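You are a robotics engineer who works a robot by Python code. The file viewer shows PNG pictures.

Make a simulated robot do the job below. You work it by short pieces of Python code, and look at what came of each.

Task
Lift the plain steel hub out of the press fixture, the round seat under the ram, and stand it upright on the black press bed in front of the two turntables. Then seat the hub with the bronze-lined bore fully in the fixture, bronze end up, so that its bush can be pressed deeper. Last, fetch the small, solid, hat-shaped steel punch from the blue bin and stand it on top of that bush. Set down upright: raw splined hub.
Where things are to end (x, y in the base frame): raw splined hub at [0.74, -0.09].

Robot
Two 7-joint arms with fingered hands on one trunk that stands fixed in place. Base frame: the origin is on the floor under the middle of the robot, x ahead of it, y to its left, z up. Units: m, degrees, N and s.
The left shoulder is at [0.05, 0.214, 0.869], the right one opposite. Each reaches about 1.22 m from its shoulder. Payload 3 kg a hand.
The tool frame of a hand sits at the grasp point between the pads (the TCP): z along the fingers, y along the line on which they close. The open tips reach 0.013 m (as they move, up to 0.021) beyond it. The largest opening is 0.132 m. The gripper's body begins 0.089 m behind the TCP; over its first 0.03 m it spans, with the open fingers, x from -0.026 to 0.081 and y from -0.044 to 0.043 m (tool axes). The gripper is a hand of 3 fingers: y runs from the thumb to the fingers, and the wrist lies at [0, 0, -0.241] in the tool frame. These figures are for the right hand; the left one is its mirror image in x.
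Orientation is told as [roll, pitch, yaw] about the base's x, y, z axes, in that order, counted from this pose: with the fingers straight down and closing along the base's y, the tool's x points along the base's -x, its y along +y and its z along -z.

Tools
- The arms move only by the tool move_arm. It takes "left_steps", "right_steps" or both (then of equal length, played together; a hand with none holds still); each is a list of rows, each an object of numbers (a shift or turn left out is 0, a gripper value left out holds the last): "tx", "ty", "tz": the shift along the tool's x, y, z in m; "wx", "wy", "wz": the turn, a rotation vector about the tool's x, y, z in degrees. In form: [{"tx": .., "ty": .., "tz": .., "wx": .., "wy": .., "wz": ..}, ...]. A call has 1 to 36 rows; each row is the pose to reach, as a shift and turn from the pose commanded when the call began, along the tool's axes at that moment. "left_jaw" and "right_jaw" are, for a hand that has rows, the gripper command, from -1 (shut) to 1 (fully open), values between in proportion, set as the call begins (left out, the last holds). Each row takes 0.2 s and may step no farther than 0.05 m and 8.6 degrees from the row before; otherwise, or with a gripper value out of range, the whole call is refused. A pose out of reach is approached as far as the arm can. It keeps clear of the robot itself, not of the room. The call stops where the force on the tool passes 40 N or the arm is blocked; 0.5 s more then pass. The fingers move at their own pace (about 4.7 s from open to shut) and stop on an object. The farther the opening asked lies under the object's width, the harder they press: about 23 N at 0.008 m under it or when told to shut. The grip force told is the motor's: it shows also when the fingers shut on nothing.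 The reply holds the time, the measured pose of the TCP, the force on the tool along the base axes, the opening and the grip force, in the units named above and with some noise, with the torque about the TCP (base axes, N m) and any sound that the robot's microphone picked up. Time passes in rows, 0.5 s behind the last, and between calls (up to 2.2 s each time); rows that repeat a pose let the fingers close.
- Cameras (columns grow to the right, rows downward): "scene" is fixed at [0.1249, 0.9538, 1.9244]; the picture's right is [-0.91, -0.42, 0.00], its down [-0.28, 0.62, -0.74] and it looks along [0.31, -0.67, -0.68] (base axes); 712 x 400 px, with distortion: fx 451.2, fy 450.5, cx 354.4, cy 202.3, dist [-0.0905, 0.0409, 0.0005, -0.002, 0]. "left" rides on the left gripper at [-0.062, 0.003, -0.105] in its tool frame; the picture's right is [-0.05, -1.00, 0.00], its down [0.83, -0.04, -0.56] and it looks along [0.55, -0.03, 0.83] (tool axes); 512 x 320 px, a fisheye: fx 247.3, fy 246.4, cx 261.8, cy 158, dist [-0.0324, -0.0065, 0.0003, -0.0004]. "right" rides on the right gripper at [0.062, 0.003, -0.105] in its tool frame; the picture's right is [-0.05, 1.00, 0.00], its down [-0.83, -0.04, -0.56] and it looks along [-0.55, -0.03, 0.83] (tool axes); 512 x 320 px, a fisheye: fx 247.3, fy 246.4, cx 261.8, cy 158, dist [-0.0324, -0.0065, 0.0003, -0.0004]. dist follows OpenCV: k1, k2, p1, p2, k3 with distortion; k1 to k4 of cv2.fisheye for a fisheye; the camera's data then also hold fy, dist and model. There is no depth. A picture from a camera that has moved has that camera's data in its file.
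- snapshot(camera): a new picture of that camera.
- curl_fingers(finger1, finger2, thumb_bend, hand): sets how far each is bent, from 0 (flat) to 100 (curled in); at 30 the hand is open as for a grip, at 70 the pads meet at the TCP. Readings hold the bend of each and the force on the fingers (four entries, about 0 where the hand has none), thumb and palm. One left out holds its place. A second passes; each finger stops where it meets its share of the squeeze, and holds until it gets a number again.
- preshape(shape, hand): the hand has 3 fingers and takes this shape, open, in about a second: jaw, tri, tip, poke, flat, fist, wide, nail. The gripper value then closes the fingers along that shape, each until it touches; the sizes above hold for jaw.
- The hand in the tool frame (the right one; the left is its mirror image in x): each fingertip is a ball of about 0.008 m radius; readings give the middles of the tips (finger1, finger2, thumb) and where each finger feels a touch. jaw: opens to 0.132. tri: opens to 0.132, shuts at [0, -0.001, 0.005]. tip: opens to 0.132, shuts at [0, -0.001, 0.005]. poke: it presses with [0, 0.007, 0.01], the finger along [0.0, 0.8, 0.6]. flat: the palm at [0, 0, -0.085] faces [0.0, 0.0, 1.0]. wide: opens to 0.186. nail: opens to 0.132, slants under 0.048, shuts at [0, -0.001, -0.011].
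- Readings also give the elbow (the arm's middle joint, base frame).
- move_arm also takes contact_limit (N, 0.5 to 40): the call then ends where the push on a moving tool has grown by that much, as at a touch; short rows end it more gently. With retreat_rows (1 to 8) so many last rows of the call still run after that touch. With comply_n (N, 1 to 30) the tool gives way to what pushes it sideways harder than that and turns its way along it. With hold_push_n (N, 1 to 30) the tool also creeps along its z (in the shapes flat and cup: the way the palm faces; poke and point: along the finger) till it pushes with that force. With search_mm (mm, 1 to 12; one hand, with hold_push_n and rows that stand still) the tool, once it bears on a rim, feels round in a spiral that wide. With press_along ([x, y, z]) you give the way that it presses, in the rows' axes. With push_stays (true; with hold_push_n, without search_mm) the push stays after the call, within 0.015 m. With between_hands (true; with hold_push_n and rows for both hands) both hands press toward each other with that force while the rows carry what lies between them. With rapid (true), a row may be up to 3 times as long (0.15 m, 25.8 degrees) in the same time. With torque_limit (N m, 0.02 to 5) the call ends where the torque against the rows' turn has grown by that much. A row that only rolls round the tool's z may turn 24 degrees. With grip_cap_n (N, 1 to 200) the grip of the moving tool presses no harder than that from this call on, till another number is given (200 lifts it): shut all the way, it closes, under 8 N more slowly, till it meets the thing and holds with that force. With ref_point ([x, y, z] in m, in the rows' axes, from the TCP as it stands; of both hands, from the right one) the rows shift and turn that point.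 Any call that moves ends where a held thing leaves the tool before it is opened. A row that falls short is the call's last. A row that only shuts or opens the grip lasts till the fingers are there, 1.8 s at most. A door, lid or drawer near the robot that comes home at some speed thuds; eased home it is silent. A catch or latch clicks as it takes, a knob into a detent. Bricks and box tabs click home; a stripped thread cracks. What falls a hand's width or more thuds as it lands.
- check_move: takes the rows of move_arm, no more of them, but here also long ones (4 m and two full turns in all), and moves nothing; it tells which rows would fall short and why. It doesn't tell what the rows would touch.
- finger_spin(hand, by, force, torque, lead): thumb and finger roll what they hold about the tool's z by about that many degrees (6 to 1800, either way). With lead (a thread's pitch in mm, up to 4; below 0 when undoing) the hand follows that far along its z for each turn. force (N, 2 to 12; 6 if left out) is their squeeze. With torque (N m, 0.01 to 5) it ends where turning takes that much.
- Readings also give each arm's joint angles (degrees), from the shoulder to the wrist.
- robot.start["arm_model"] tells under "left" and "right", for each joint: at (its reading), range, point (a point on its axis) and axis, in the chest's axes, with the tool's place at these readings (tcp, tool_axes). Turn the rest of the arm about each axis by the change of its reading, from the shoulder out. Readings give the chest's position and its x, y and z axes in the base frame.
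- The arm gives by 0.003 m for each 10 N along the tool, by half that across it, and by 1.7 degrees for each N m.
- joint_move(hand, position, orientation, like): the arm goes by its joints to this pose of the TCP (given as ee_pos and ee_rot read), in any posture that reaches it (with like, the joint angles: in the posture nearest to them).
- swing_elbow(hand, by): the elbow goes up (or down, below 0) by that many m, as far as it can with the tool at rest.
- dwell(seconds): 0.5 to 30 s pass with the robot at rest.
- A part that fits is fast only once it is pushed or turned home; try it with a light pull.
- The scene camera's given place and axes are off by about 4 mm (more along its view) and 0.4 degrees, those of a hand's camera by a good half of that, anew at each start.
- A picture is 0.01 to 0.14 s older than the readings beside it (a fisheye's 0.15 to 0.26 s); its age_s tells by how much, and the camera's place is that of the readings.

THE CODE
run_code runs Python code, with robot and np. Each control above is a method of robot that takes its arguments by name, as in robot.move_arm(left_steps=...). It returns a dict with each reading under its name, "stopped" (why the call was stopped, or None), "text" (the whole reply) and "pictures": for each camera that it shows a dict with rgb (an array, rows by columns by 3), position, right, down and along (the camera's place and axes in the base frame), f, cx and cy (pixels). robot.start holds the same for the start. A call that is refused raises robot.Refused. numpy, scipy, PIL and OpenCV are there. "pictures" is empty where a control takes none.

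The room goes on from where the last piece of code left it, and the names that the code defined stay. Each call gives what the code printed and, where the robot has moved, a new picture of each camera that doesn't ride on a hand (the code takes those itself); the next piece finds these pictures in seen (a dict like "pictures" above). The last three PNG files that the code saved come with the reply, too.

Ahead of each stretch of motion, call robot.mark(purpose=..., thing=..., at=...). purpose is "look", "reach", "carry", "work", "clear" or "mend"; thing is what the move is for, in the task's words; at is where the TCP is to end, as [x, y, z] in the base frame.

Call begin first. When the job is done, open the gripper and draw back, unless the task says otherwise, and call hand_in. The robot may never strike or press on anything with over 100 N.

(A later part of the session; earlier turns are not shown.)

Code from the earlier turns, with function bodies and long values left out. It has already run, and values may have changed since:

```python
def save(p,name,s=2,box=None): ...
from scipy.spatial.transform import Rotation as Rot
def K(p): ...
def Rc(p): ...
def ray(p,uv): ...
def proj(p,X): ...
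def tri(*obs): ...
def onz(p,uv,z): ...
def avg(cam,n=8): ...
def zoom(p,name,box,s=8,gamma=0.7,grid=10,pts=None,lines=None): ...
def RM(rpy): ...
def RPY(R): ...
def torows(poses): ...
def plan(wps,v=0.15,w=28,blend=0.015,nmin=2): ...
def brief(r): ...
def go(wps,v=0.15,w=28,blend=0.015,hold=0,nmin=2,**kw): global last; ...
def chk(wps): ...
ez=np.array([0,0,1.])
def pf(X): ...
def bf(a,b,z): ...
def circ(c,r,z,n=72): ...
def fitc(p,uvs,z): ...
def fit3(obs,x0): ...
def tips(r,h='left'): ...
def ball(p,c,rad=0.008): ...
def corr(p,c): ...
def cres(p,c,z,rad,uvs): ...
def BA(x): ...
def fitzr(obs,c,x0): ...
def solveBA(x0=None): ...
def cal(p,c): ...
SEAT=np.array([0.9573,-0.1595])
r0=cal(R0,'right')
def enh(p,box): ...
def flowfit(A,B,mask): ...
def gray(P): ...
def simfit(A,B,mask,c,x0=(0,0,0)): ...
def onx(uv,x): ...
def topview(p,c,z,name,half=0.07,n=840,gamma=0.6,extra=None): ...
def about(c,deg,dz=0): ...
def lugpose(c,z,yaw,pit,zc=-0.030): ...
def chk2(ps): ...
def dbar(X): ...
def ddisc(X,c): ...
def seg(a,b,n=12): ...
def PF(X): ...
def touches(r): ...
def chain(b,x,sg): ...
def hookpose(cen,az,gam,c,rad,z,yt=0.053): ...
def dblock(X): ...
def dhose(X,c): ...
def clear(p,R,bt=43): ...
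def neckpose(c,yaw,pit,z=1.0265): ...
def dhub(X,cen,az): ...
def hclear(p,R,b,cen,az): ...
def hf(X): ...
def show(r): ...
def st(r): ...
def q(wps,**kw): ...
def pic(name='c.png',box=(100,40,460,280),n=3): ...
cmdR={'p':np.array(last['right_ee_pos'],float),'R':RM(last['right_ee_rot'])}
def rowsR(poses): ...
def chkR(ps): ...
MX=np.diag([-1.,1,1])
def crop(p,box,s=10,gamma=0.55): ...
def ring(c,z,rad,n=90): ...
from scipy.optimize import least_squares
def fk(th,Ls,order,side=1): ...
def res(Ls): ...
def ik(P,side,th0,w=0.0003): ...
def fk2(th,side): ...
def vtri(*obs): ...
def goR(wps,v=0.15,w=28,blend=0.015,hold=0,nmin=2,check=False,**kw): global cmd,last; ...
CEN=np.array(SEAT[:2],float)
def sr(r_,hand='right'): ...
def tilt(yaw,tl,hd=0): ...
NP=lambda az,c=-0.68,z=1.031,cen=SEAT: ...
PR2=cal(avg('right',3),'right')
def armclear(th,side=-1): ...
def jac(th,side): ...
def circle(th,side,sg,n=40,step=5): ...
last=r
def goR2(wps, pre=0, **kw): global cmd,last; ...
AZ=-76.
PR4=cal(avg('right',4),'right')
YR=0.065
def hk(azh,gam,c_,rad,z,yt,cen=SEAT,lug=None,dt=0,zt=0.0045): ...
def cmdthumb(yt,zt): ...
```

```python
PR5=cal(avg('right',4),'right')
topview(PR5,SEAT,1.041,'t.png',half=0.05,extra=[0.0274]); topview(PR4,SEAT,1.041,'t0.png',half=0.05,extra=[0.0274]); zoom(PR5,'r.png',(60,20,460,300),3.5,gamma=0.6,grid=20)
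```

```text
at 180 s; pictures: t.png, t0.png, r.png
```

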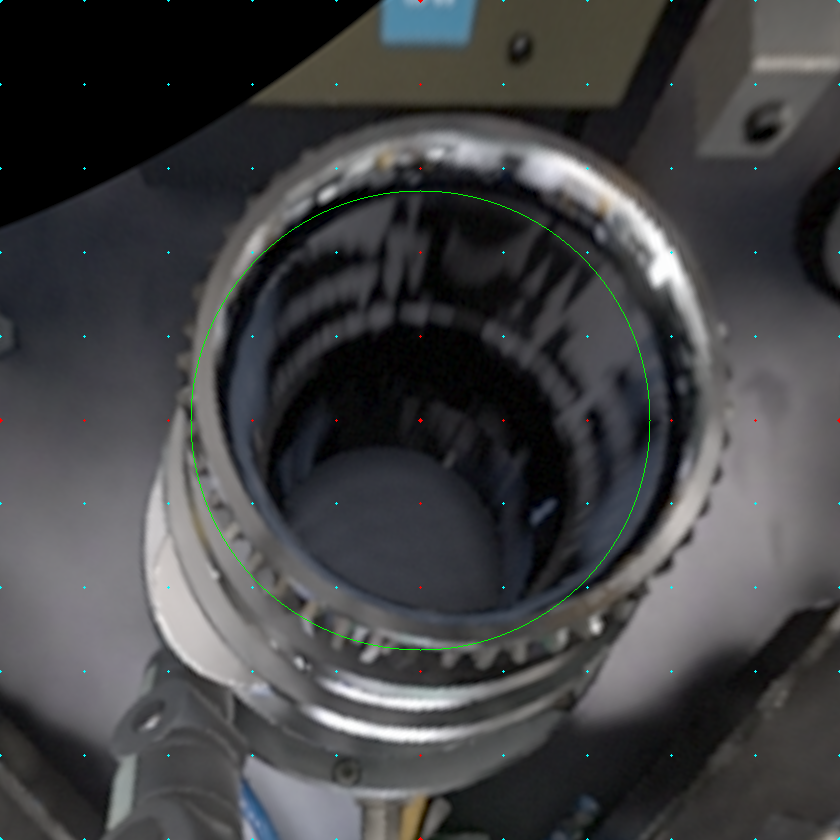

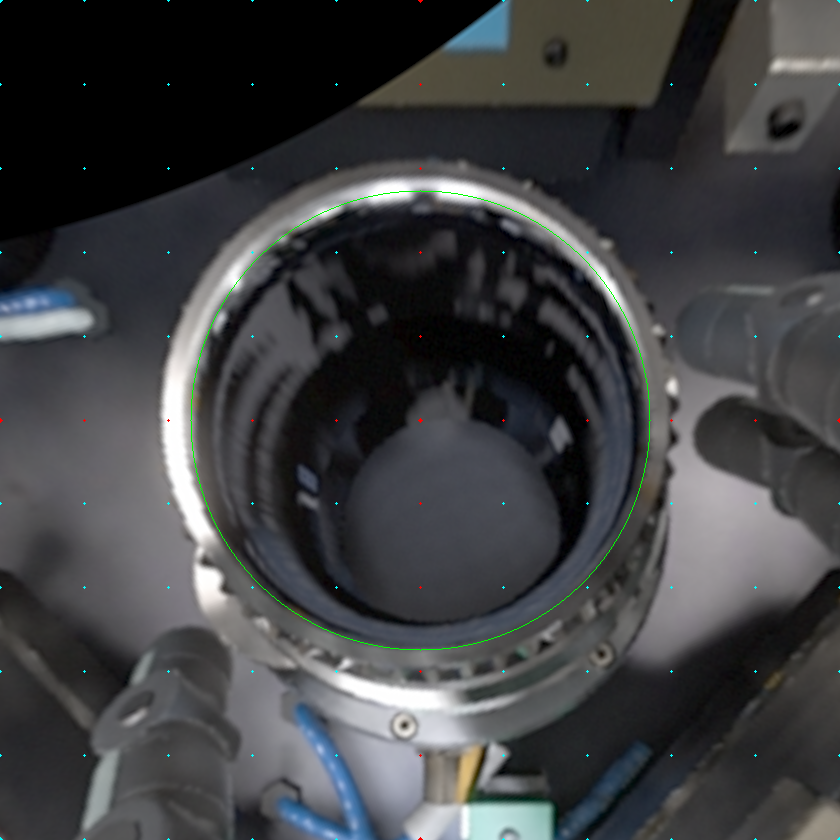

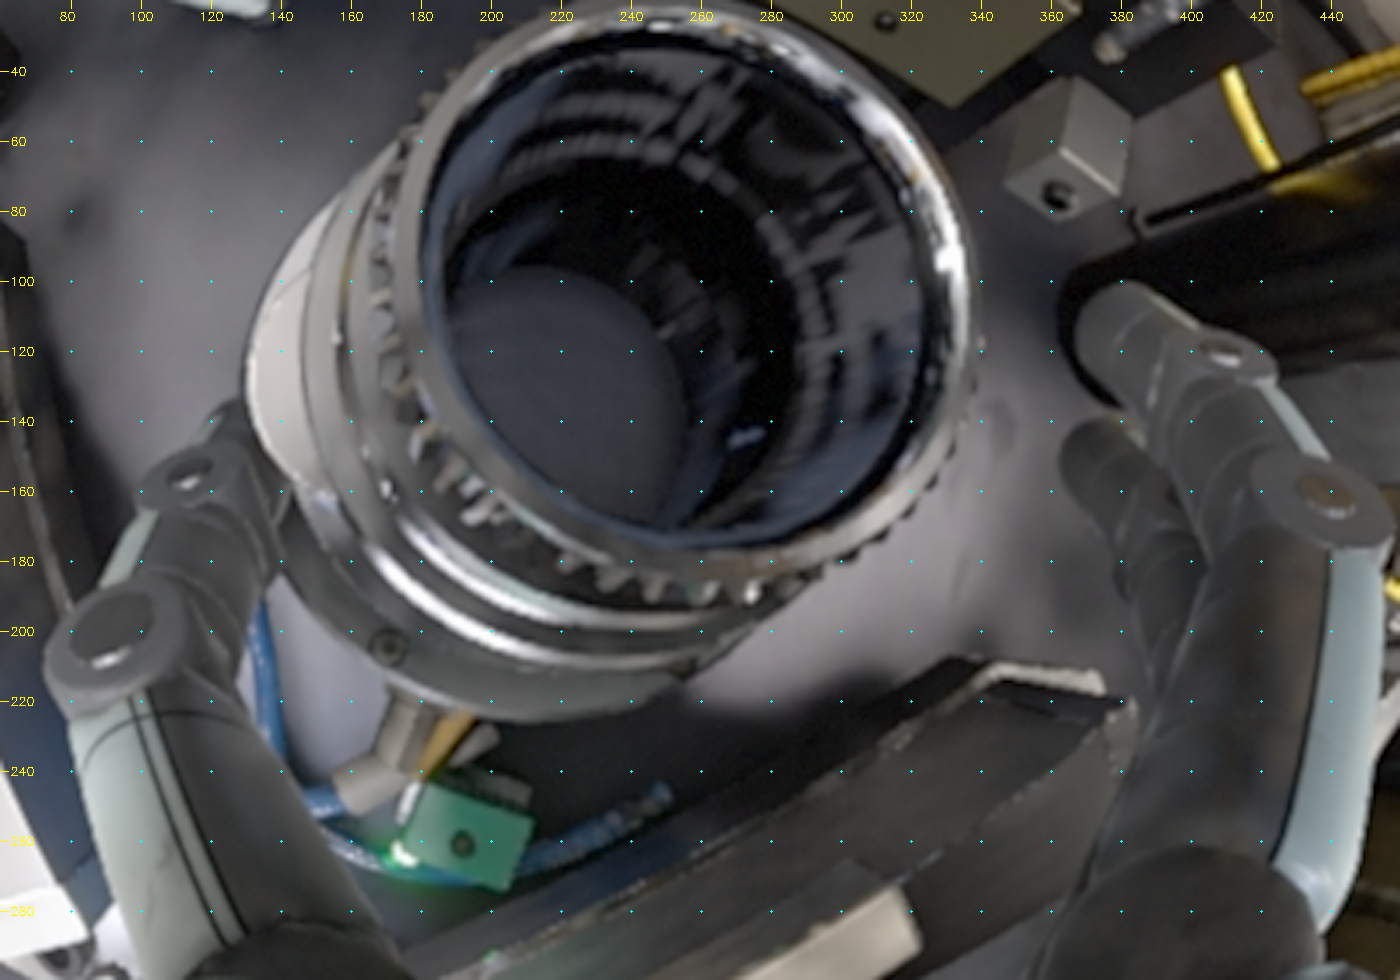

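```python
th=np.array(last['right_joint angles'])
for az,g in ((-82,30),(-80,40),(-76,40),(-78,50),(-72,50),(-72,60)):
    P=hk(az,g,-0.6,0.052,0.976,0.074,zt=0.001); th,e=ik(P,-1,th); print(az,g,th.round(),round(e,4),armclear(th),clear(P[0],P[1]@MX,31))
print(cmdthumb(0.0732,0.0005))
```

```text
-82 30 [ -3.  19.  -6.   9. -28.  17.  98.] 0.0 (array([191., 178., 224., 244.]), 198, 110) [[46, 61, 28, 33, 62], [33, 37, 39, 57, 56], [48, 43, 58, 80, 66], [101, 102, 74, 111, 75]]
-80 40 [ -2.  19.  -9.   9. -37.  18. 101.] 0.0 (array([211., 194., 249., 265.]), 217, 128) [[50, 69, 20, 27, 54], [38, 47, 27, 50, 40], [53, 52, 46, 74, 49], [106, 112, 61, 102, 53]]
-76 40 [ -1.  19.  -9.  10. -35.  16.  98.] 0.0 (array([205., 189., 242., 257.]), 217, 121) [[48, 65, 23, 29, 57], [35, 45, 29, 52, 45], [51, 49, 49, 75, 54], [105, 110, 61, 102, 53]]
-78 50 [ -2.  19. -11.  10. -46.  18. 105.] 0.0 (array([228., 209., 272., 285.]), 243, 145) [[55, 77, 11, 21, 45], [43, 56, 14, 44, 27], [58, 61, 34, 68, 33], [110, 120, 49, 92, 30]]
-72 50 [  0.  18. -12.  11. -45.  15. 102.] 0.0 (array([221., 204., 262., 272.]), 242, 133) [[49, 70, 17, 23, 51], [37, 51, 18, 46, 36], [53, 54, 39, 68, 42], [106, 117, 50, 92, 30]]
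-72 60 [  2.  19. -16.  12. -55.  16. 109.] 0.0 (array([239., 220., 287., 294.]), 271, 152) [[55, 78, 7, 16, 41], [43, 59, 4, 37, 25], [58, 63, 24, 59, 27], [111, 125, 39, 81, 6]]
[-0.0351  0.0007  0.9783]
at 180 s; pictures: none, as the robot has not moved
```

```python
def rimfit(p_,z=1.041):
    # outer edge of the rim's flat top against the bore: report the top-view picture only
    topview(p_,SEAT,z,'t.png',half=0.05,extra=[0.0274])
r=goR2([hk(-82,39,-0.6,0.037,0.9783,0.0732,zt=0.0005)],v=0.04,w=16,hold=2)
PR6=cal(avg('right',3),'right'); rimfit(PR6); zoom(PR6,'r.png',(60,20,460,300),3.5,gamma=0.6,grid=20)
```

```text
t 182.1 stop None [0.9513, -0.1654, 1.0211] [42.8, 28.1, -146.5] gam 36.8 err [-15.    1.   -3.6] [-0.5 -2.2  1.4]
  F [-27.5   3.8  -3.7] [-27.7   4.4  -4.9] T [-0.18 -1.04  0.37] ff [0.0, 0.0, 0.0, 0.0, 27.4, 0.0] grip 0.0 open 0.1097 bend [36.0, 36.0, 37.0] []
    [ 0.054  -0.0019  1.0617] [0.0635 0.0049] None
    [0.062  0.0178 1.0508] [0.0645 0.0053] None
    [-0.0518  0.0017  0.9767] [-0.0717  0.0024] [ 4.5 -0.3 -0.9]
  joints [1.0, 19.5, -10.4, 8.5, -31.2, 18.2, 99.1] (array([203., 186., 241., 262.]), 209, 127)
at 182 s; pictures: scene, t.png, r.png
```

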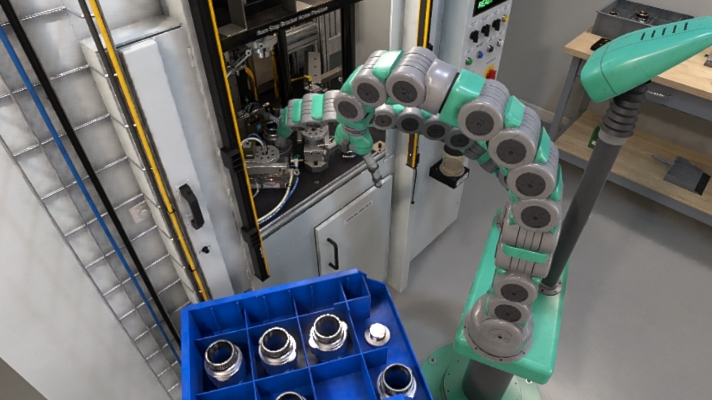

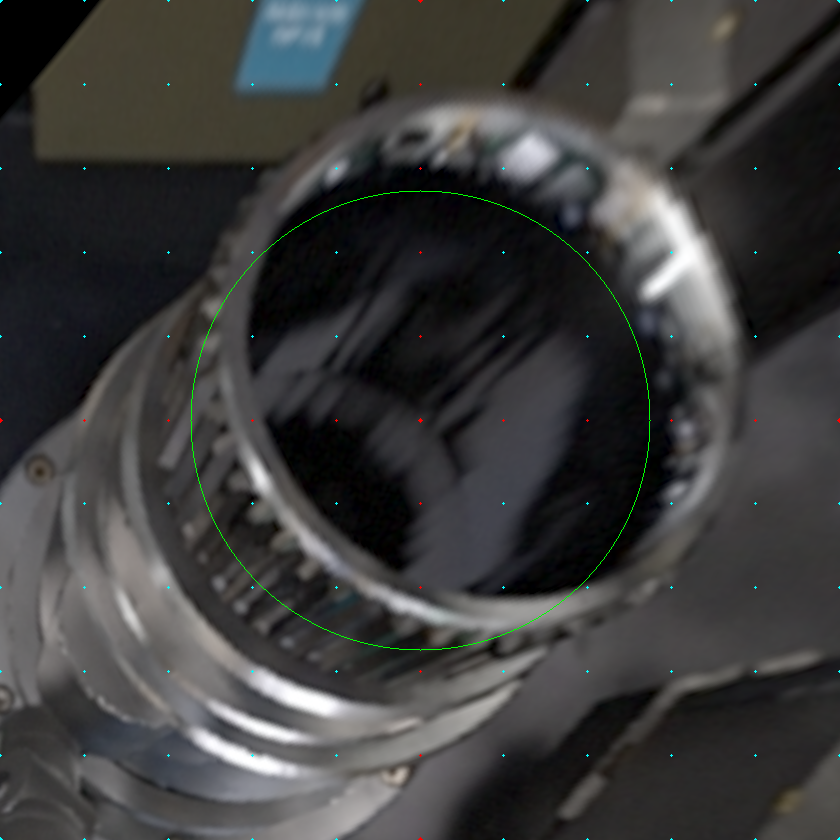

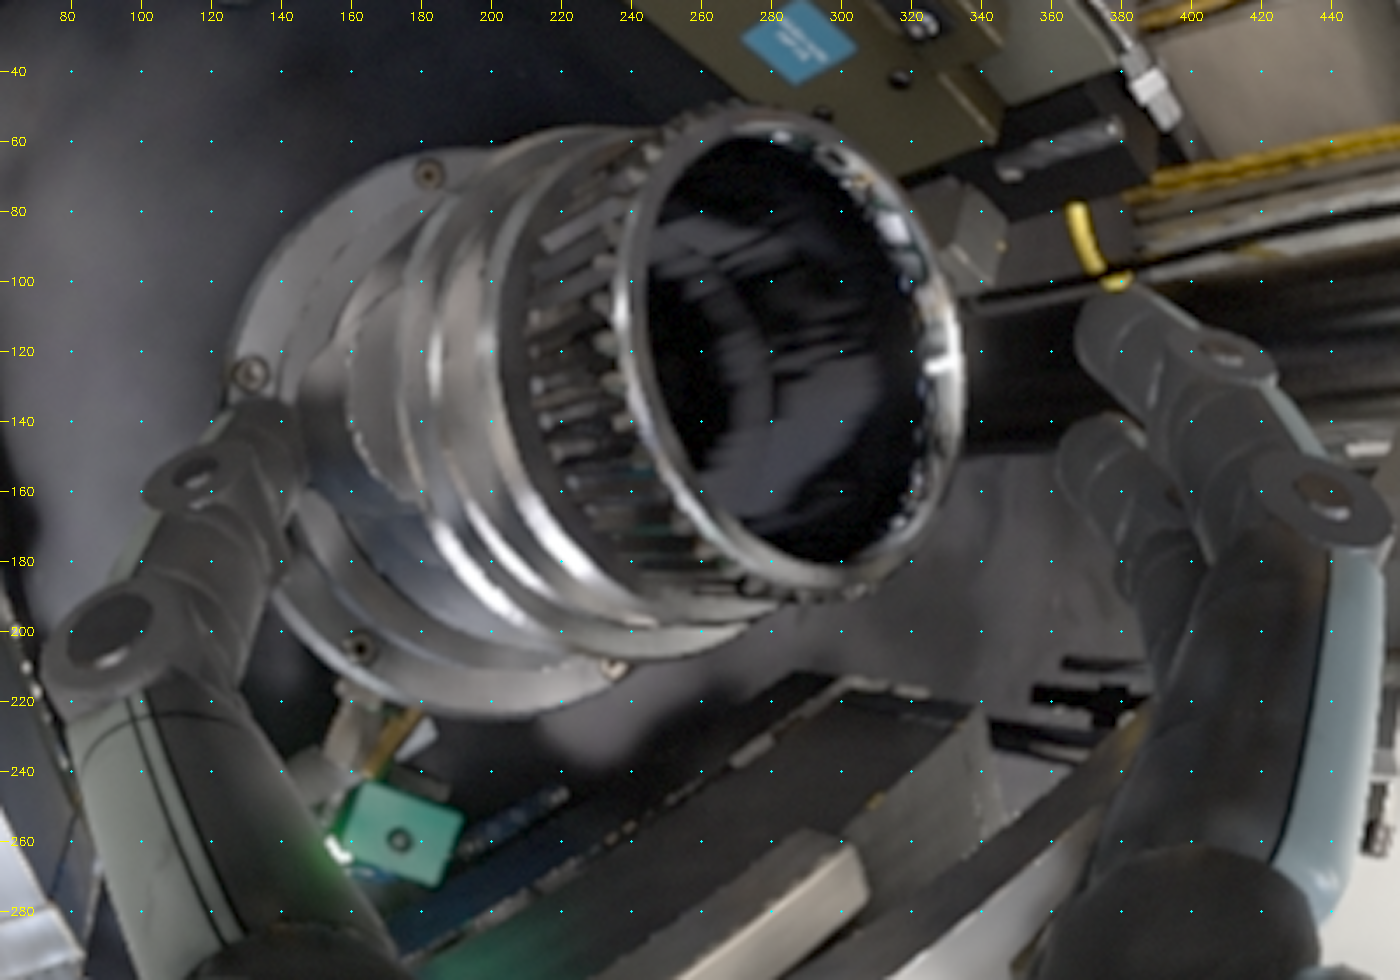

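```python
r=goR2([hk(-75,56,-0.6,0.0365,0.977,0.0717,zt=0.0024)],v=0.04,w=16,hold=2)
PR7=cal(avg('right',3),'right'); rimfit(PR7); zoom(PR7,'r.png',(60,20,460,300),3.5,gamma=0.6,grid=20)
```

```text
t 184.2 stop None [0.9519, -0.1464, 1.037] [59.2, 20.8, -132.9] gam 53.4 err [-16.    1.3  -0.5] [-0.2 -2.6  1.1]
  F [-28.    3.8  -4.2] [-26.6   3.9  -3.9] T [-0.2  -1.45  0.16] ff [0.0, 0.0, 0.0, 0.0, 28.2, 0.0] grip 0.1 open 0.1106 bend [36.0, 36.0, 36.0] []
    [ 0.0207 -0.012   1.0899] [0.0635 0.0049] None
    [0.0337 0.0065 1.0821] [0.0645 0.0053] None
    [-0.0533  0.0021  0.9803] [-0.0689  0.0027] [ 5.6 -0.7 -0.4]
  joints [6.1, 18.8, -17.2, 10.1, -43.3, 16.9, 104.3] (array([227., 208., 275., 287.]), 254, 148)
at 184 s; pictures: scene, t.png, r.png
```

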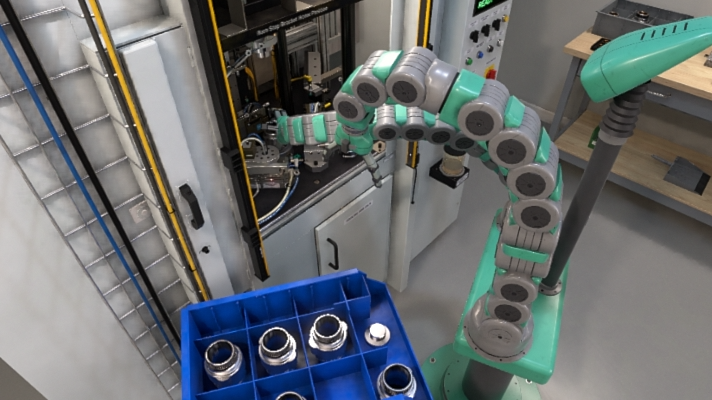

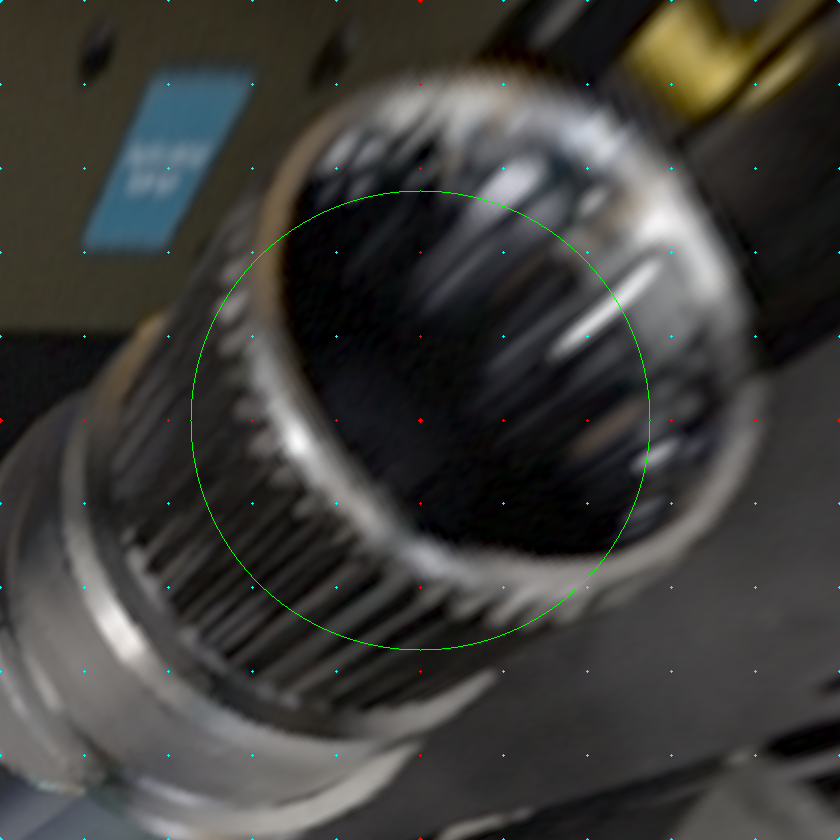

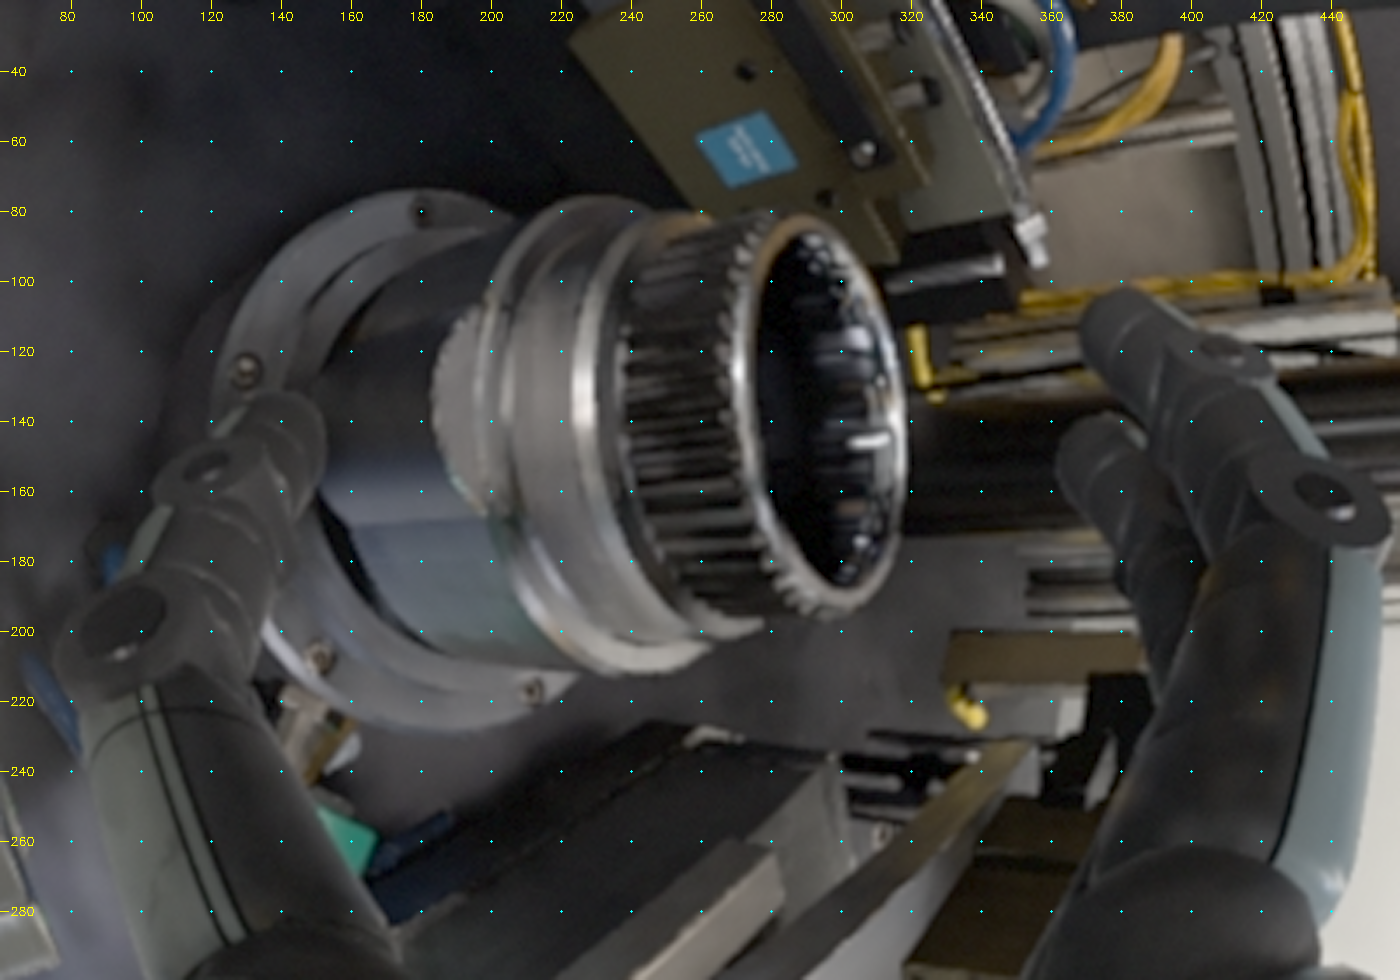

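```python
px=lambda L:[(60+(x+.5)/3.5-.5,20+(y+.5)/3.5-.5) for x,y in L]
rimp=px([(800,215),(908,410),(835,597),(733,385),(750,280),(772,540),(880,290),(893,530)])
def hubpts(par,zr,rad,n=360):
    R_=Rot.from_rotvec([par[3],par[4],0]).as_matrix(); a_=np.linspace(0,2*np.pi,n)
    return par[:3]+np.c_[rad*np.cos(a_),rad*np.sin(a_),np.full(n,zr-0.11)]@R_.T
def rs(par):
    uv=proj(PR7,hubpts(par,0.11,0.0308,1440)); return [np.linalg.norm(uv-np.array(p_),axis=1).min() for p_ in rimp]
f_=least_squares(rs,[SEAT[0]+0.002,SEAT[1]-0.008,1.044,0.09,0.02],diff_step=None,x_scale=[.001,.001,.001,.02,.02]); par=f_.x
print(f_.fun.round(1),par[:3]-np.r_[SEAT[:2],0],np.degrees(par[3:]))
tp=np.array(last['right_ee_pos'])+RM(last['right_ee_rot'])@np.array(last['right_fingertips'][2])
pts=np.vstack([proj(PR7,hubpts(par,0.11,0.0308,40)),proj(PR7,hubpts(par,0.04,0.05,181)[45:62]),proj(PR7,hubpts(par,0.034,0.0425,91)[15:45]),proj(PR7,hubpts(par,0.071,0.05,181)[45:62]),proj(PR7,tp[None]),proj(PR7,ring(SEAT,0.963,0.0585,91)[10:50])])
zoom(PR7,'r.png',(90,70,330,240),6,gamma=0.5,grid=0,pts=pts)
```

```text
[0.1 0.3 0.3 0.7 0.6 0.4 0.3 0.2] [ 0.0055766  -0.00822232  1.04410276] [ 4.11342761 -0.73521377]
at 184 s; pictures: r.png
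```

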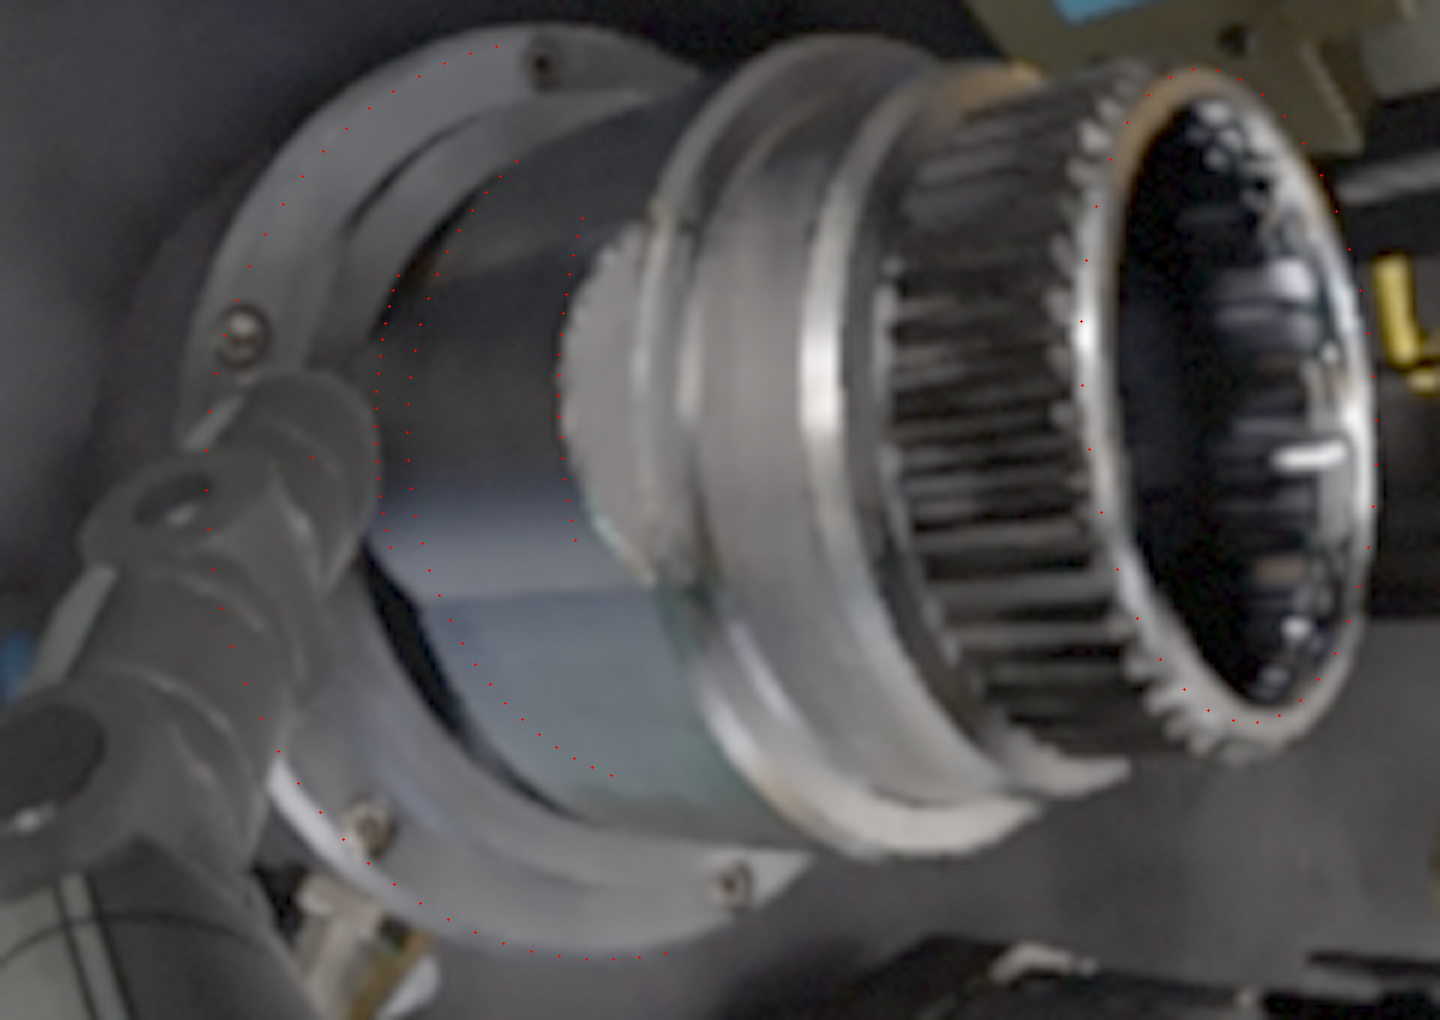

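```python
PR7=cal(avg('right',12),'right')
zoom(PR7,'a.png',(110,65,230,155),12,gamma=0.45,grid=10)
zoom(PR7,'b.png',(120,145,260,240),10,gamma=0.45,grid=10)
zoom(r0,'c.png',(245,180,305,250),14,gamma=0.8,grid=10)
```

```text
at 184 s; pictures: a.png, b.png, c.png
```

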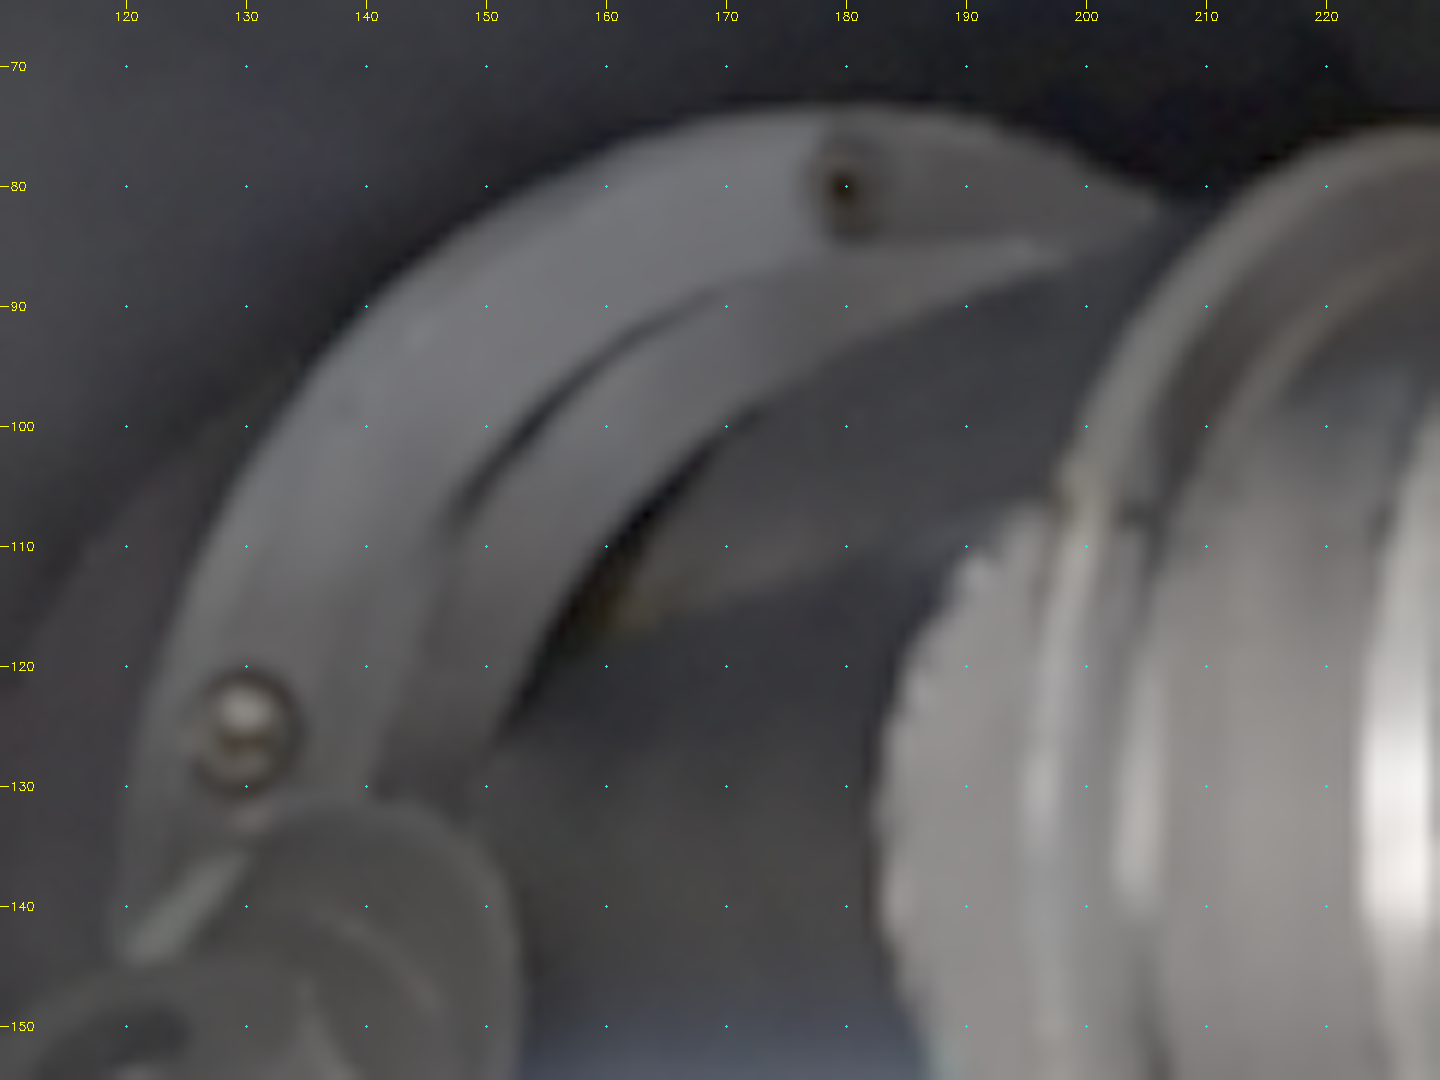

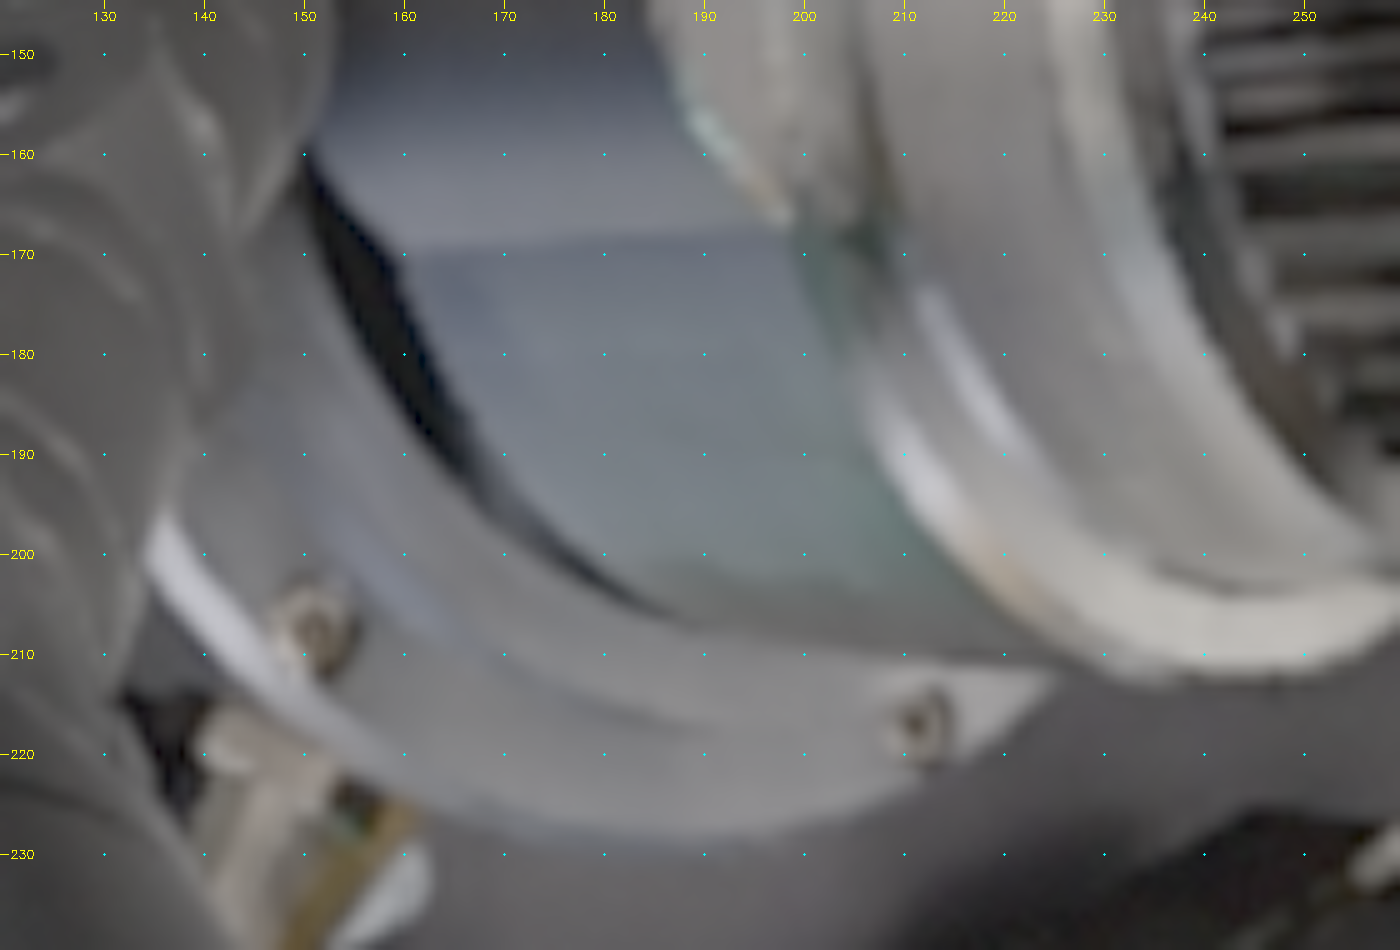

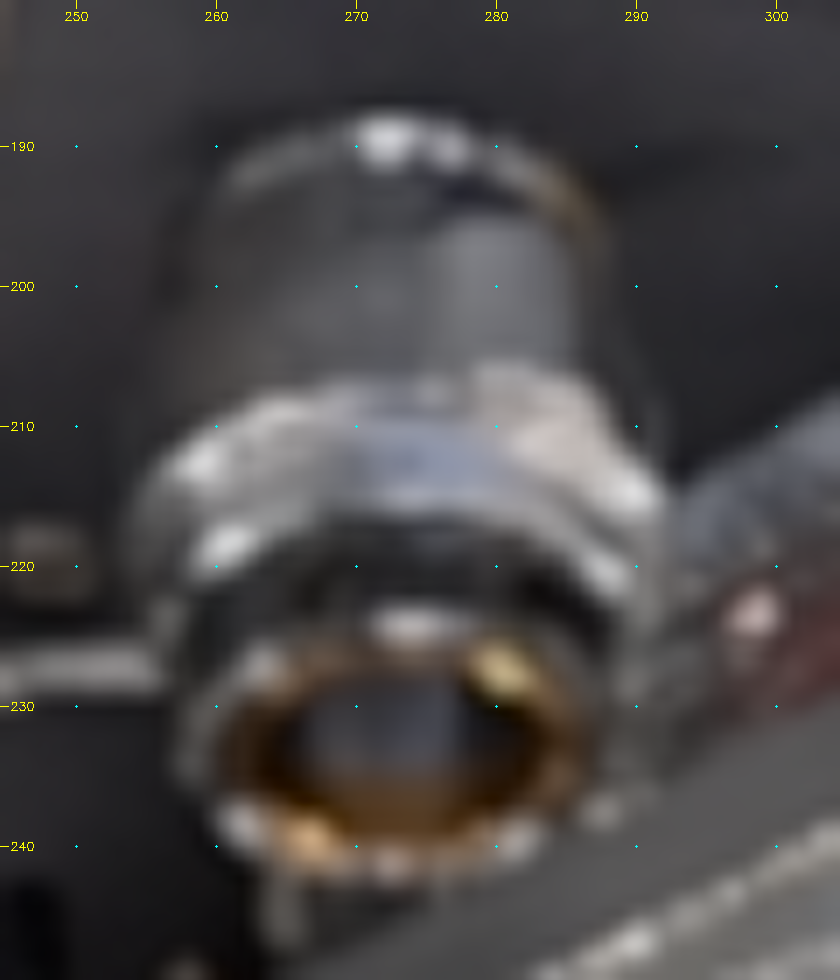

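```python
obs=[(PR7,0,(179.8,80.2)),(PR7,1,(129.5,126)),(PR7,2,(151,207.5)),(PR7,3,(211.3,217.3)),(PR6,0,(181.9,69.3)),(PR6,1,(131.0,126.2)),(PR6,2,(162.2,204.7)),(PR5,2,(169.9,204.2)),(PR4,2,(209.3,204.2)),(PR4,3,(296.5,212.2)),(PR2,2,(224,212)),(PR2,4,(333.5,164))]
def scr(x,i): a_=x[4]+np.radians(60)*i; return np.array([x[0]+x[3]*np.cos(a_),x[1]+x[3]*np.sin(a_),x[2]])
def rs(x): return np.r_[np.concatenate([proj(corr(p_,x[5:11]),scr(x,i)[None])[0]-uv for p_,i,uv in obs]),x[5:8]/0.006,x[8:11]/0.004]
f_=least_squares(rs,np.r_[SEAT[0],SEAT[1],0.963,0.054,np.radians(25),np.zeros(6)]); xs=f_.x; print(f_.fun.round(1),xs.round(4))
P7=corr(PR7,xs[5:11]); cc=xs[:2]
for nm,L in dict(inner=[(170,100.5),(160,109.5),(152,123),(152.5,172),(160,186),(170,198),(182,205)],groove=[(168,89.5),(155,99),(148,107),(175,213),(190,217.5)],outer=[(180,73),(150,82),(130,102),(121,125),(150,218),(185,229)]).items():
    print(nm,[round(float(np.linalg.norm(onz(P7,uv,xs[2])[:2]-cc)),4) for uv in L])
def oncyl(p_,uv,c_,rad):
    o,d=ray(p_,uv); a_=d[:2]@d[:2]; b_=(o[:2]-c_)@d[:2]; k=(o[:2]-c_)@(o[:2]-c_)-rad**2; s_=(-b_-np.sqrt(b_*b_-a_*k))/a_; X=o+s_*d; return round(float(np.degrees(np.arctan2(*(X[:2]-c_)[::-1]))),1),round(float(X[2]),4)
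hh=np.array([np.cos(np.radians(AZ)),np.sin(np.radians(AZ))])
print('lug corner bottom',oncyl(P7,(159,169.5),cc+0.002*hh,0.0425),oncyl(P7,(158,119),cc+0.002*hh,0.0425),'top',oncyl(P7,(198,167.5),cc+0.005*hh,0.0425),oncyl(P7,(195,106.5),cc+0.005*hh,0.0425))
print('lug apex top',oncyl(P7,(182.5,136),cc+0.005*hh,0.05),'edge near thumb',oncyl(P7,(150.3,160),cc+0.002*hh,0.047))
def rs2(par):
    uv=proj(P7,hubpts(par,0.11,0.0308,1440)); return [np.linalg.norm(uv-np.array(p_),axis=1).min() for p_ in rimp]
f_=least_squares(rs2,par,x_scale=[.001,.001,.001,.02,.02]); print(f_.fun.round(1),f_.x[:3]-np.r_[cc,0],np.degrees(f_.x[3:]))
```

```text
[ 0.5  0.2  0.7 -0.4 -0.1 -0.8  0.3 -0.1 -0.9  0.6 -0.9  0.  -1.1 -0.5  1.2 -1.   0.2  1.2  1.1  1.5 -0.3 -0.5 -0.8 -0.2  0.2  0.4 -0.7 -0.  -0.1
  0.4] [ 0.9564 -0.1603  0.9594  0.0564  0.5436  0.0014  0.0022 -0.0039 -0.     -0.0004  0.0017]
inner [0.0431, 0.0423, 0.0415, 0.0405, 0.0408, 0.0423, 0.0434]
groove [0.0515, 0.0506, 0.0505, 0.0507, 0.0521]
outer [0.0626, 0.0631, 0.0636, 0.0631, 0.0631, 0.0611]
lug corner bottom (126.3, 0.9709) (78.2, 0.9648) top (126.1, 1.0099) (77.7, 1.0042)
lug apex top (104.5, 1.0106) edge near thumb (116.7, 0.9709)
[0.2 0.3 0.2 0.7 0.6 0.4 0.2 0.3] [ 0.00340636 -0.00604338  1.04743229] [ 4.12436752 -0.74404191]
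at 184 s; pictures: none, as the robot has not moved
```

```python
zoom(PR4,'a.png',(165,10,370,215),6,gamma=0.42,grid=10)
zoom(PR5,'b.png',(165,10,345,200),6,gamma=0.42,grid=10)
zoom(PR2,'c.png',(190,60,340,210),8,gamma=0.42,grid=10)
print([p_['position'].round(4) for p_ in (PR4,PR5,PR2)])
```

```text
[array([ 0.9341, -0.1584,  1.1104]), array([ 0.9308, -0.1431,  1.1189]), array([ 0.9268, -0.1673,  1.1545])]
at 184 s; pictures: a.png, b.png, c.png
```

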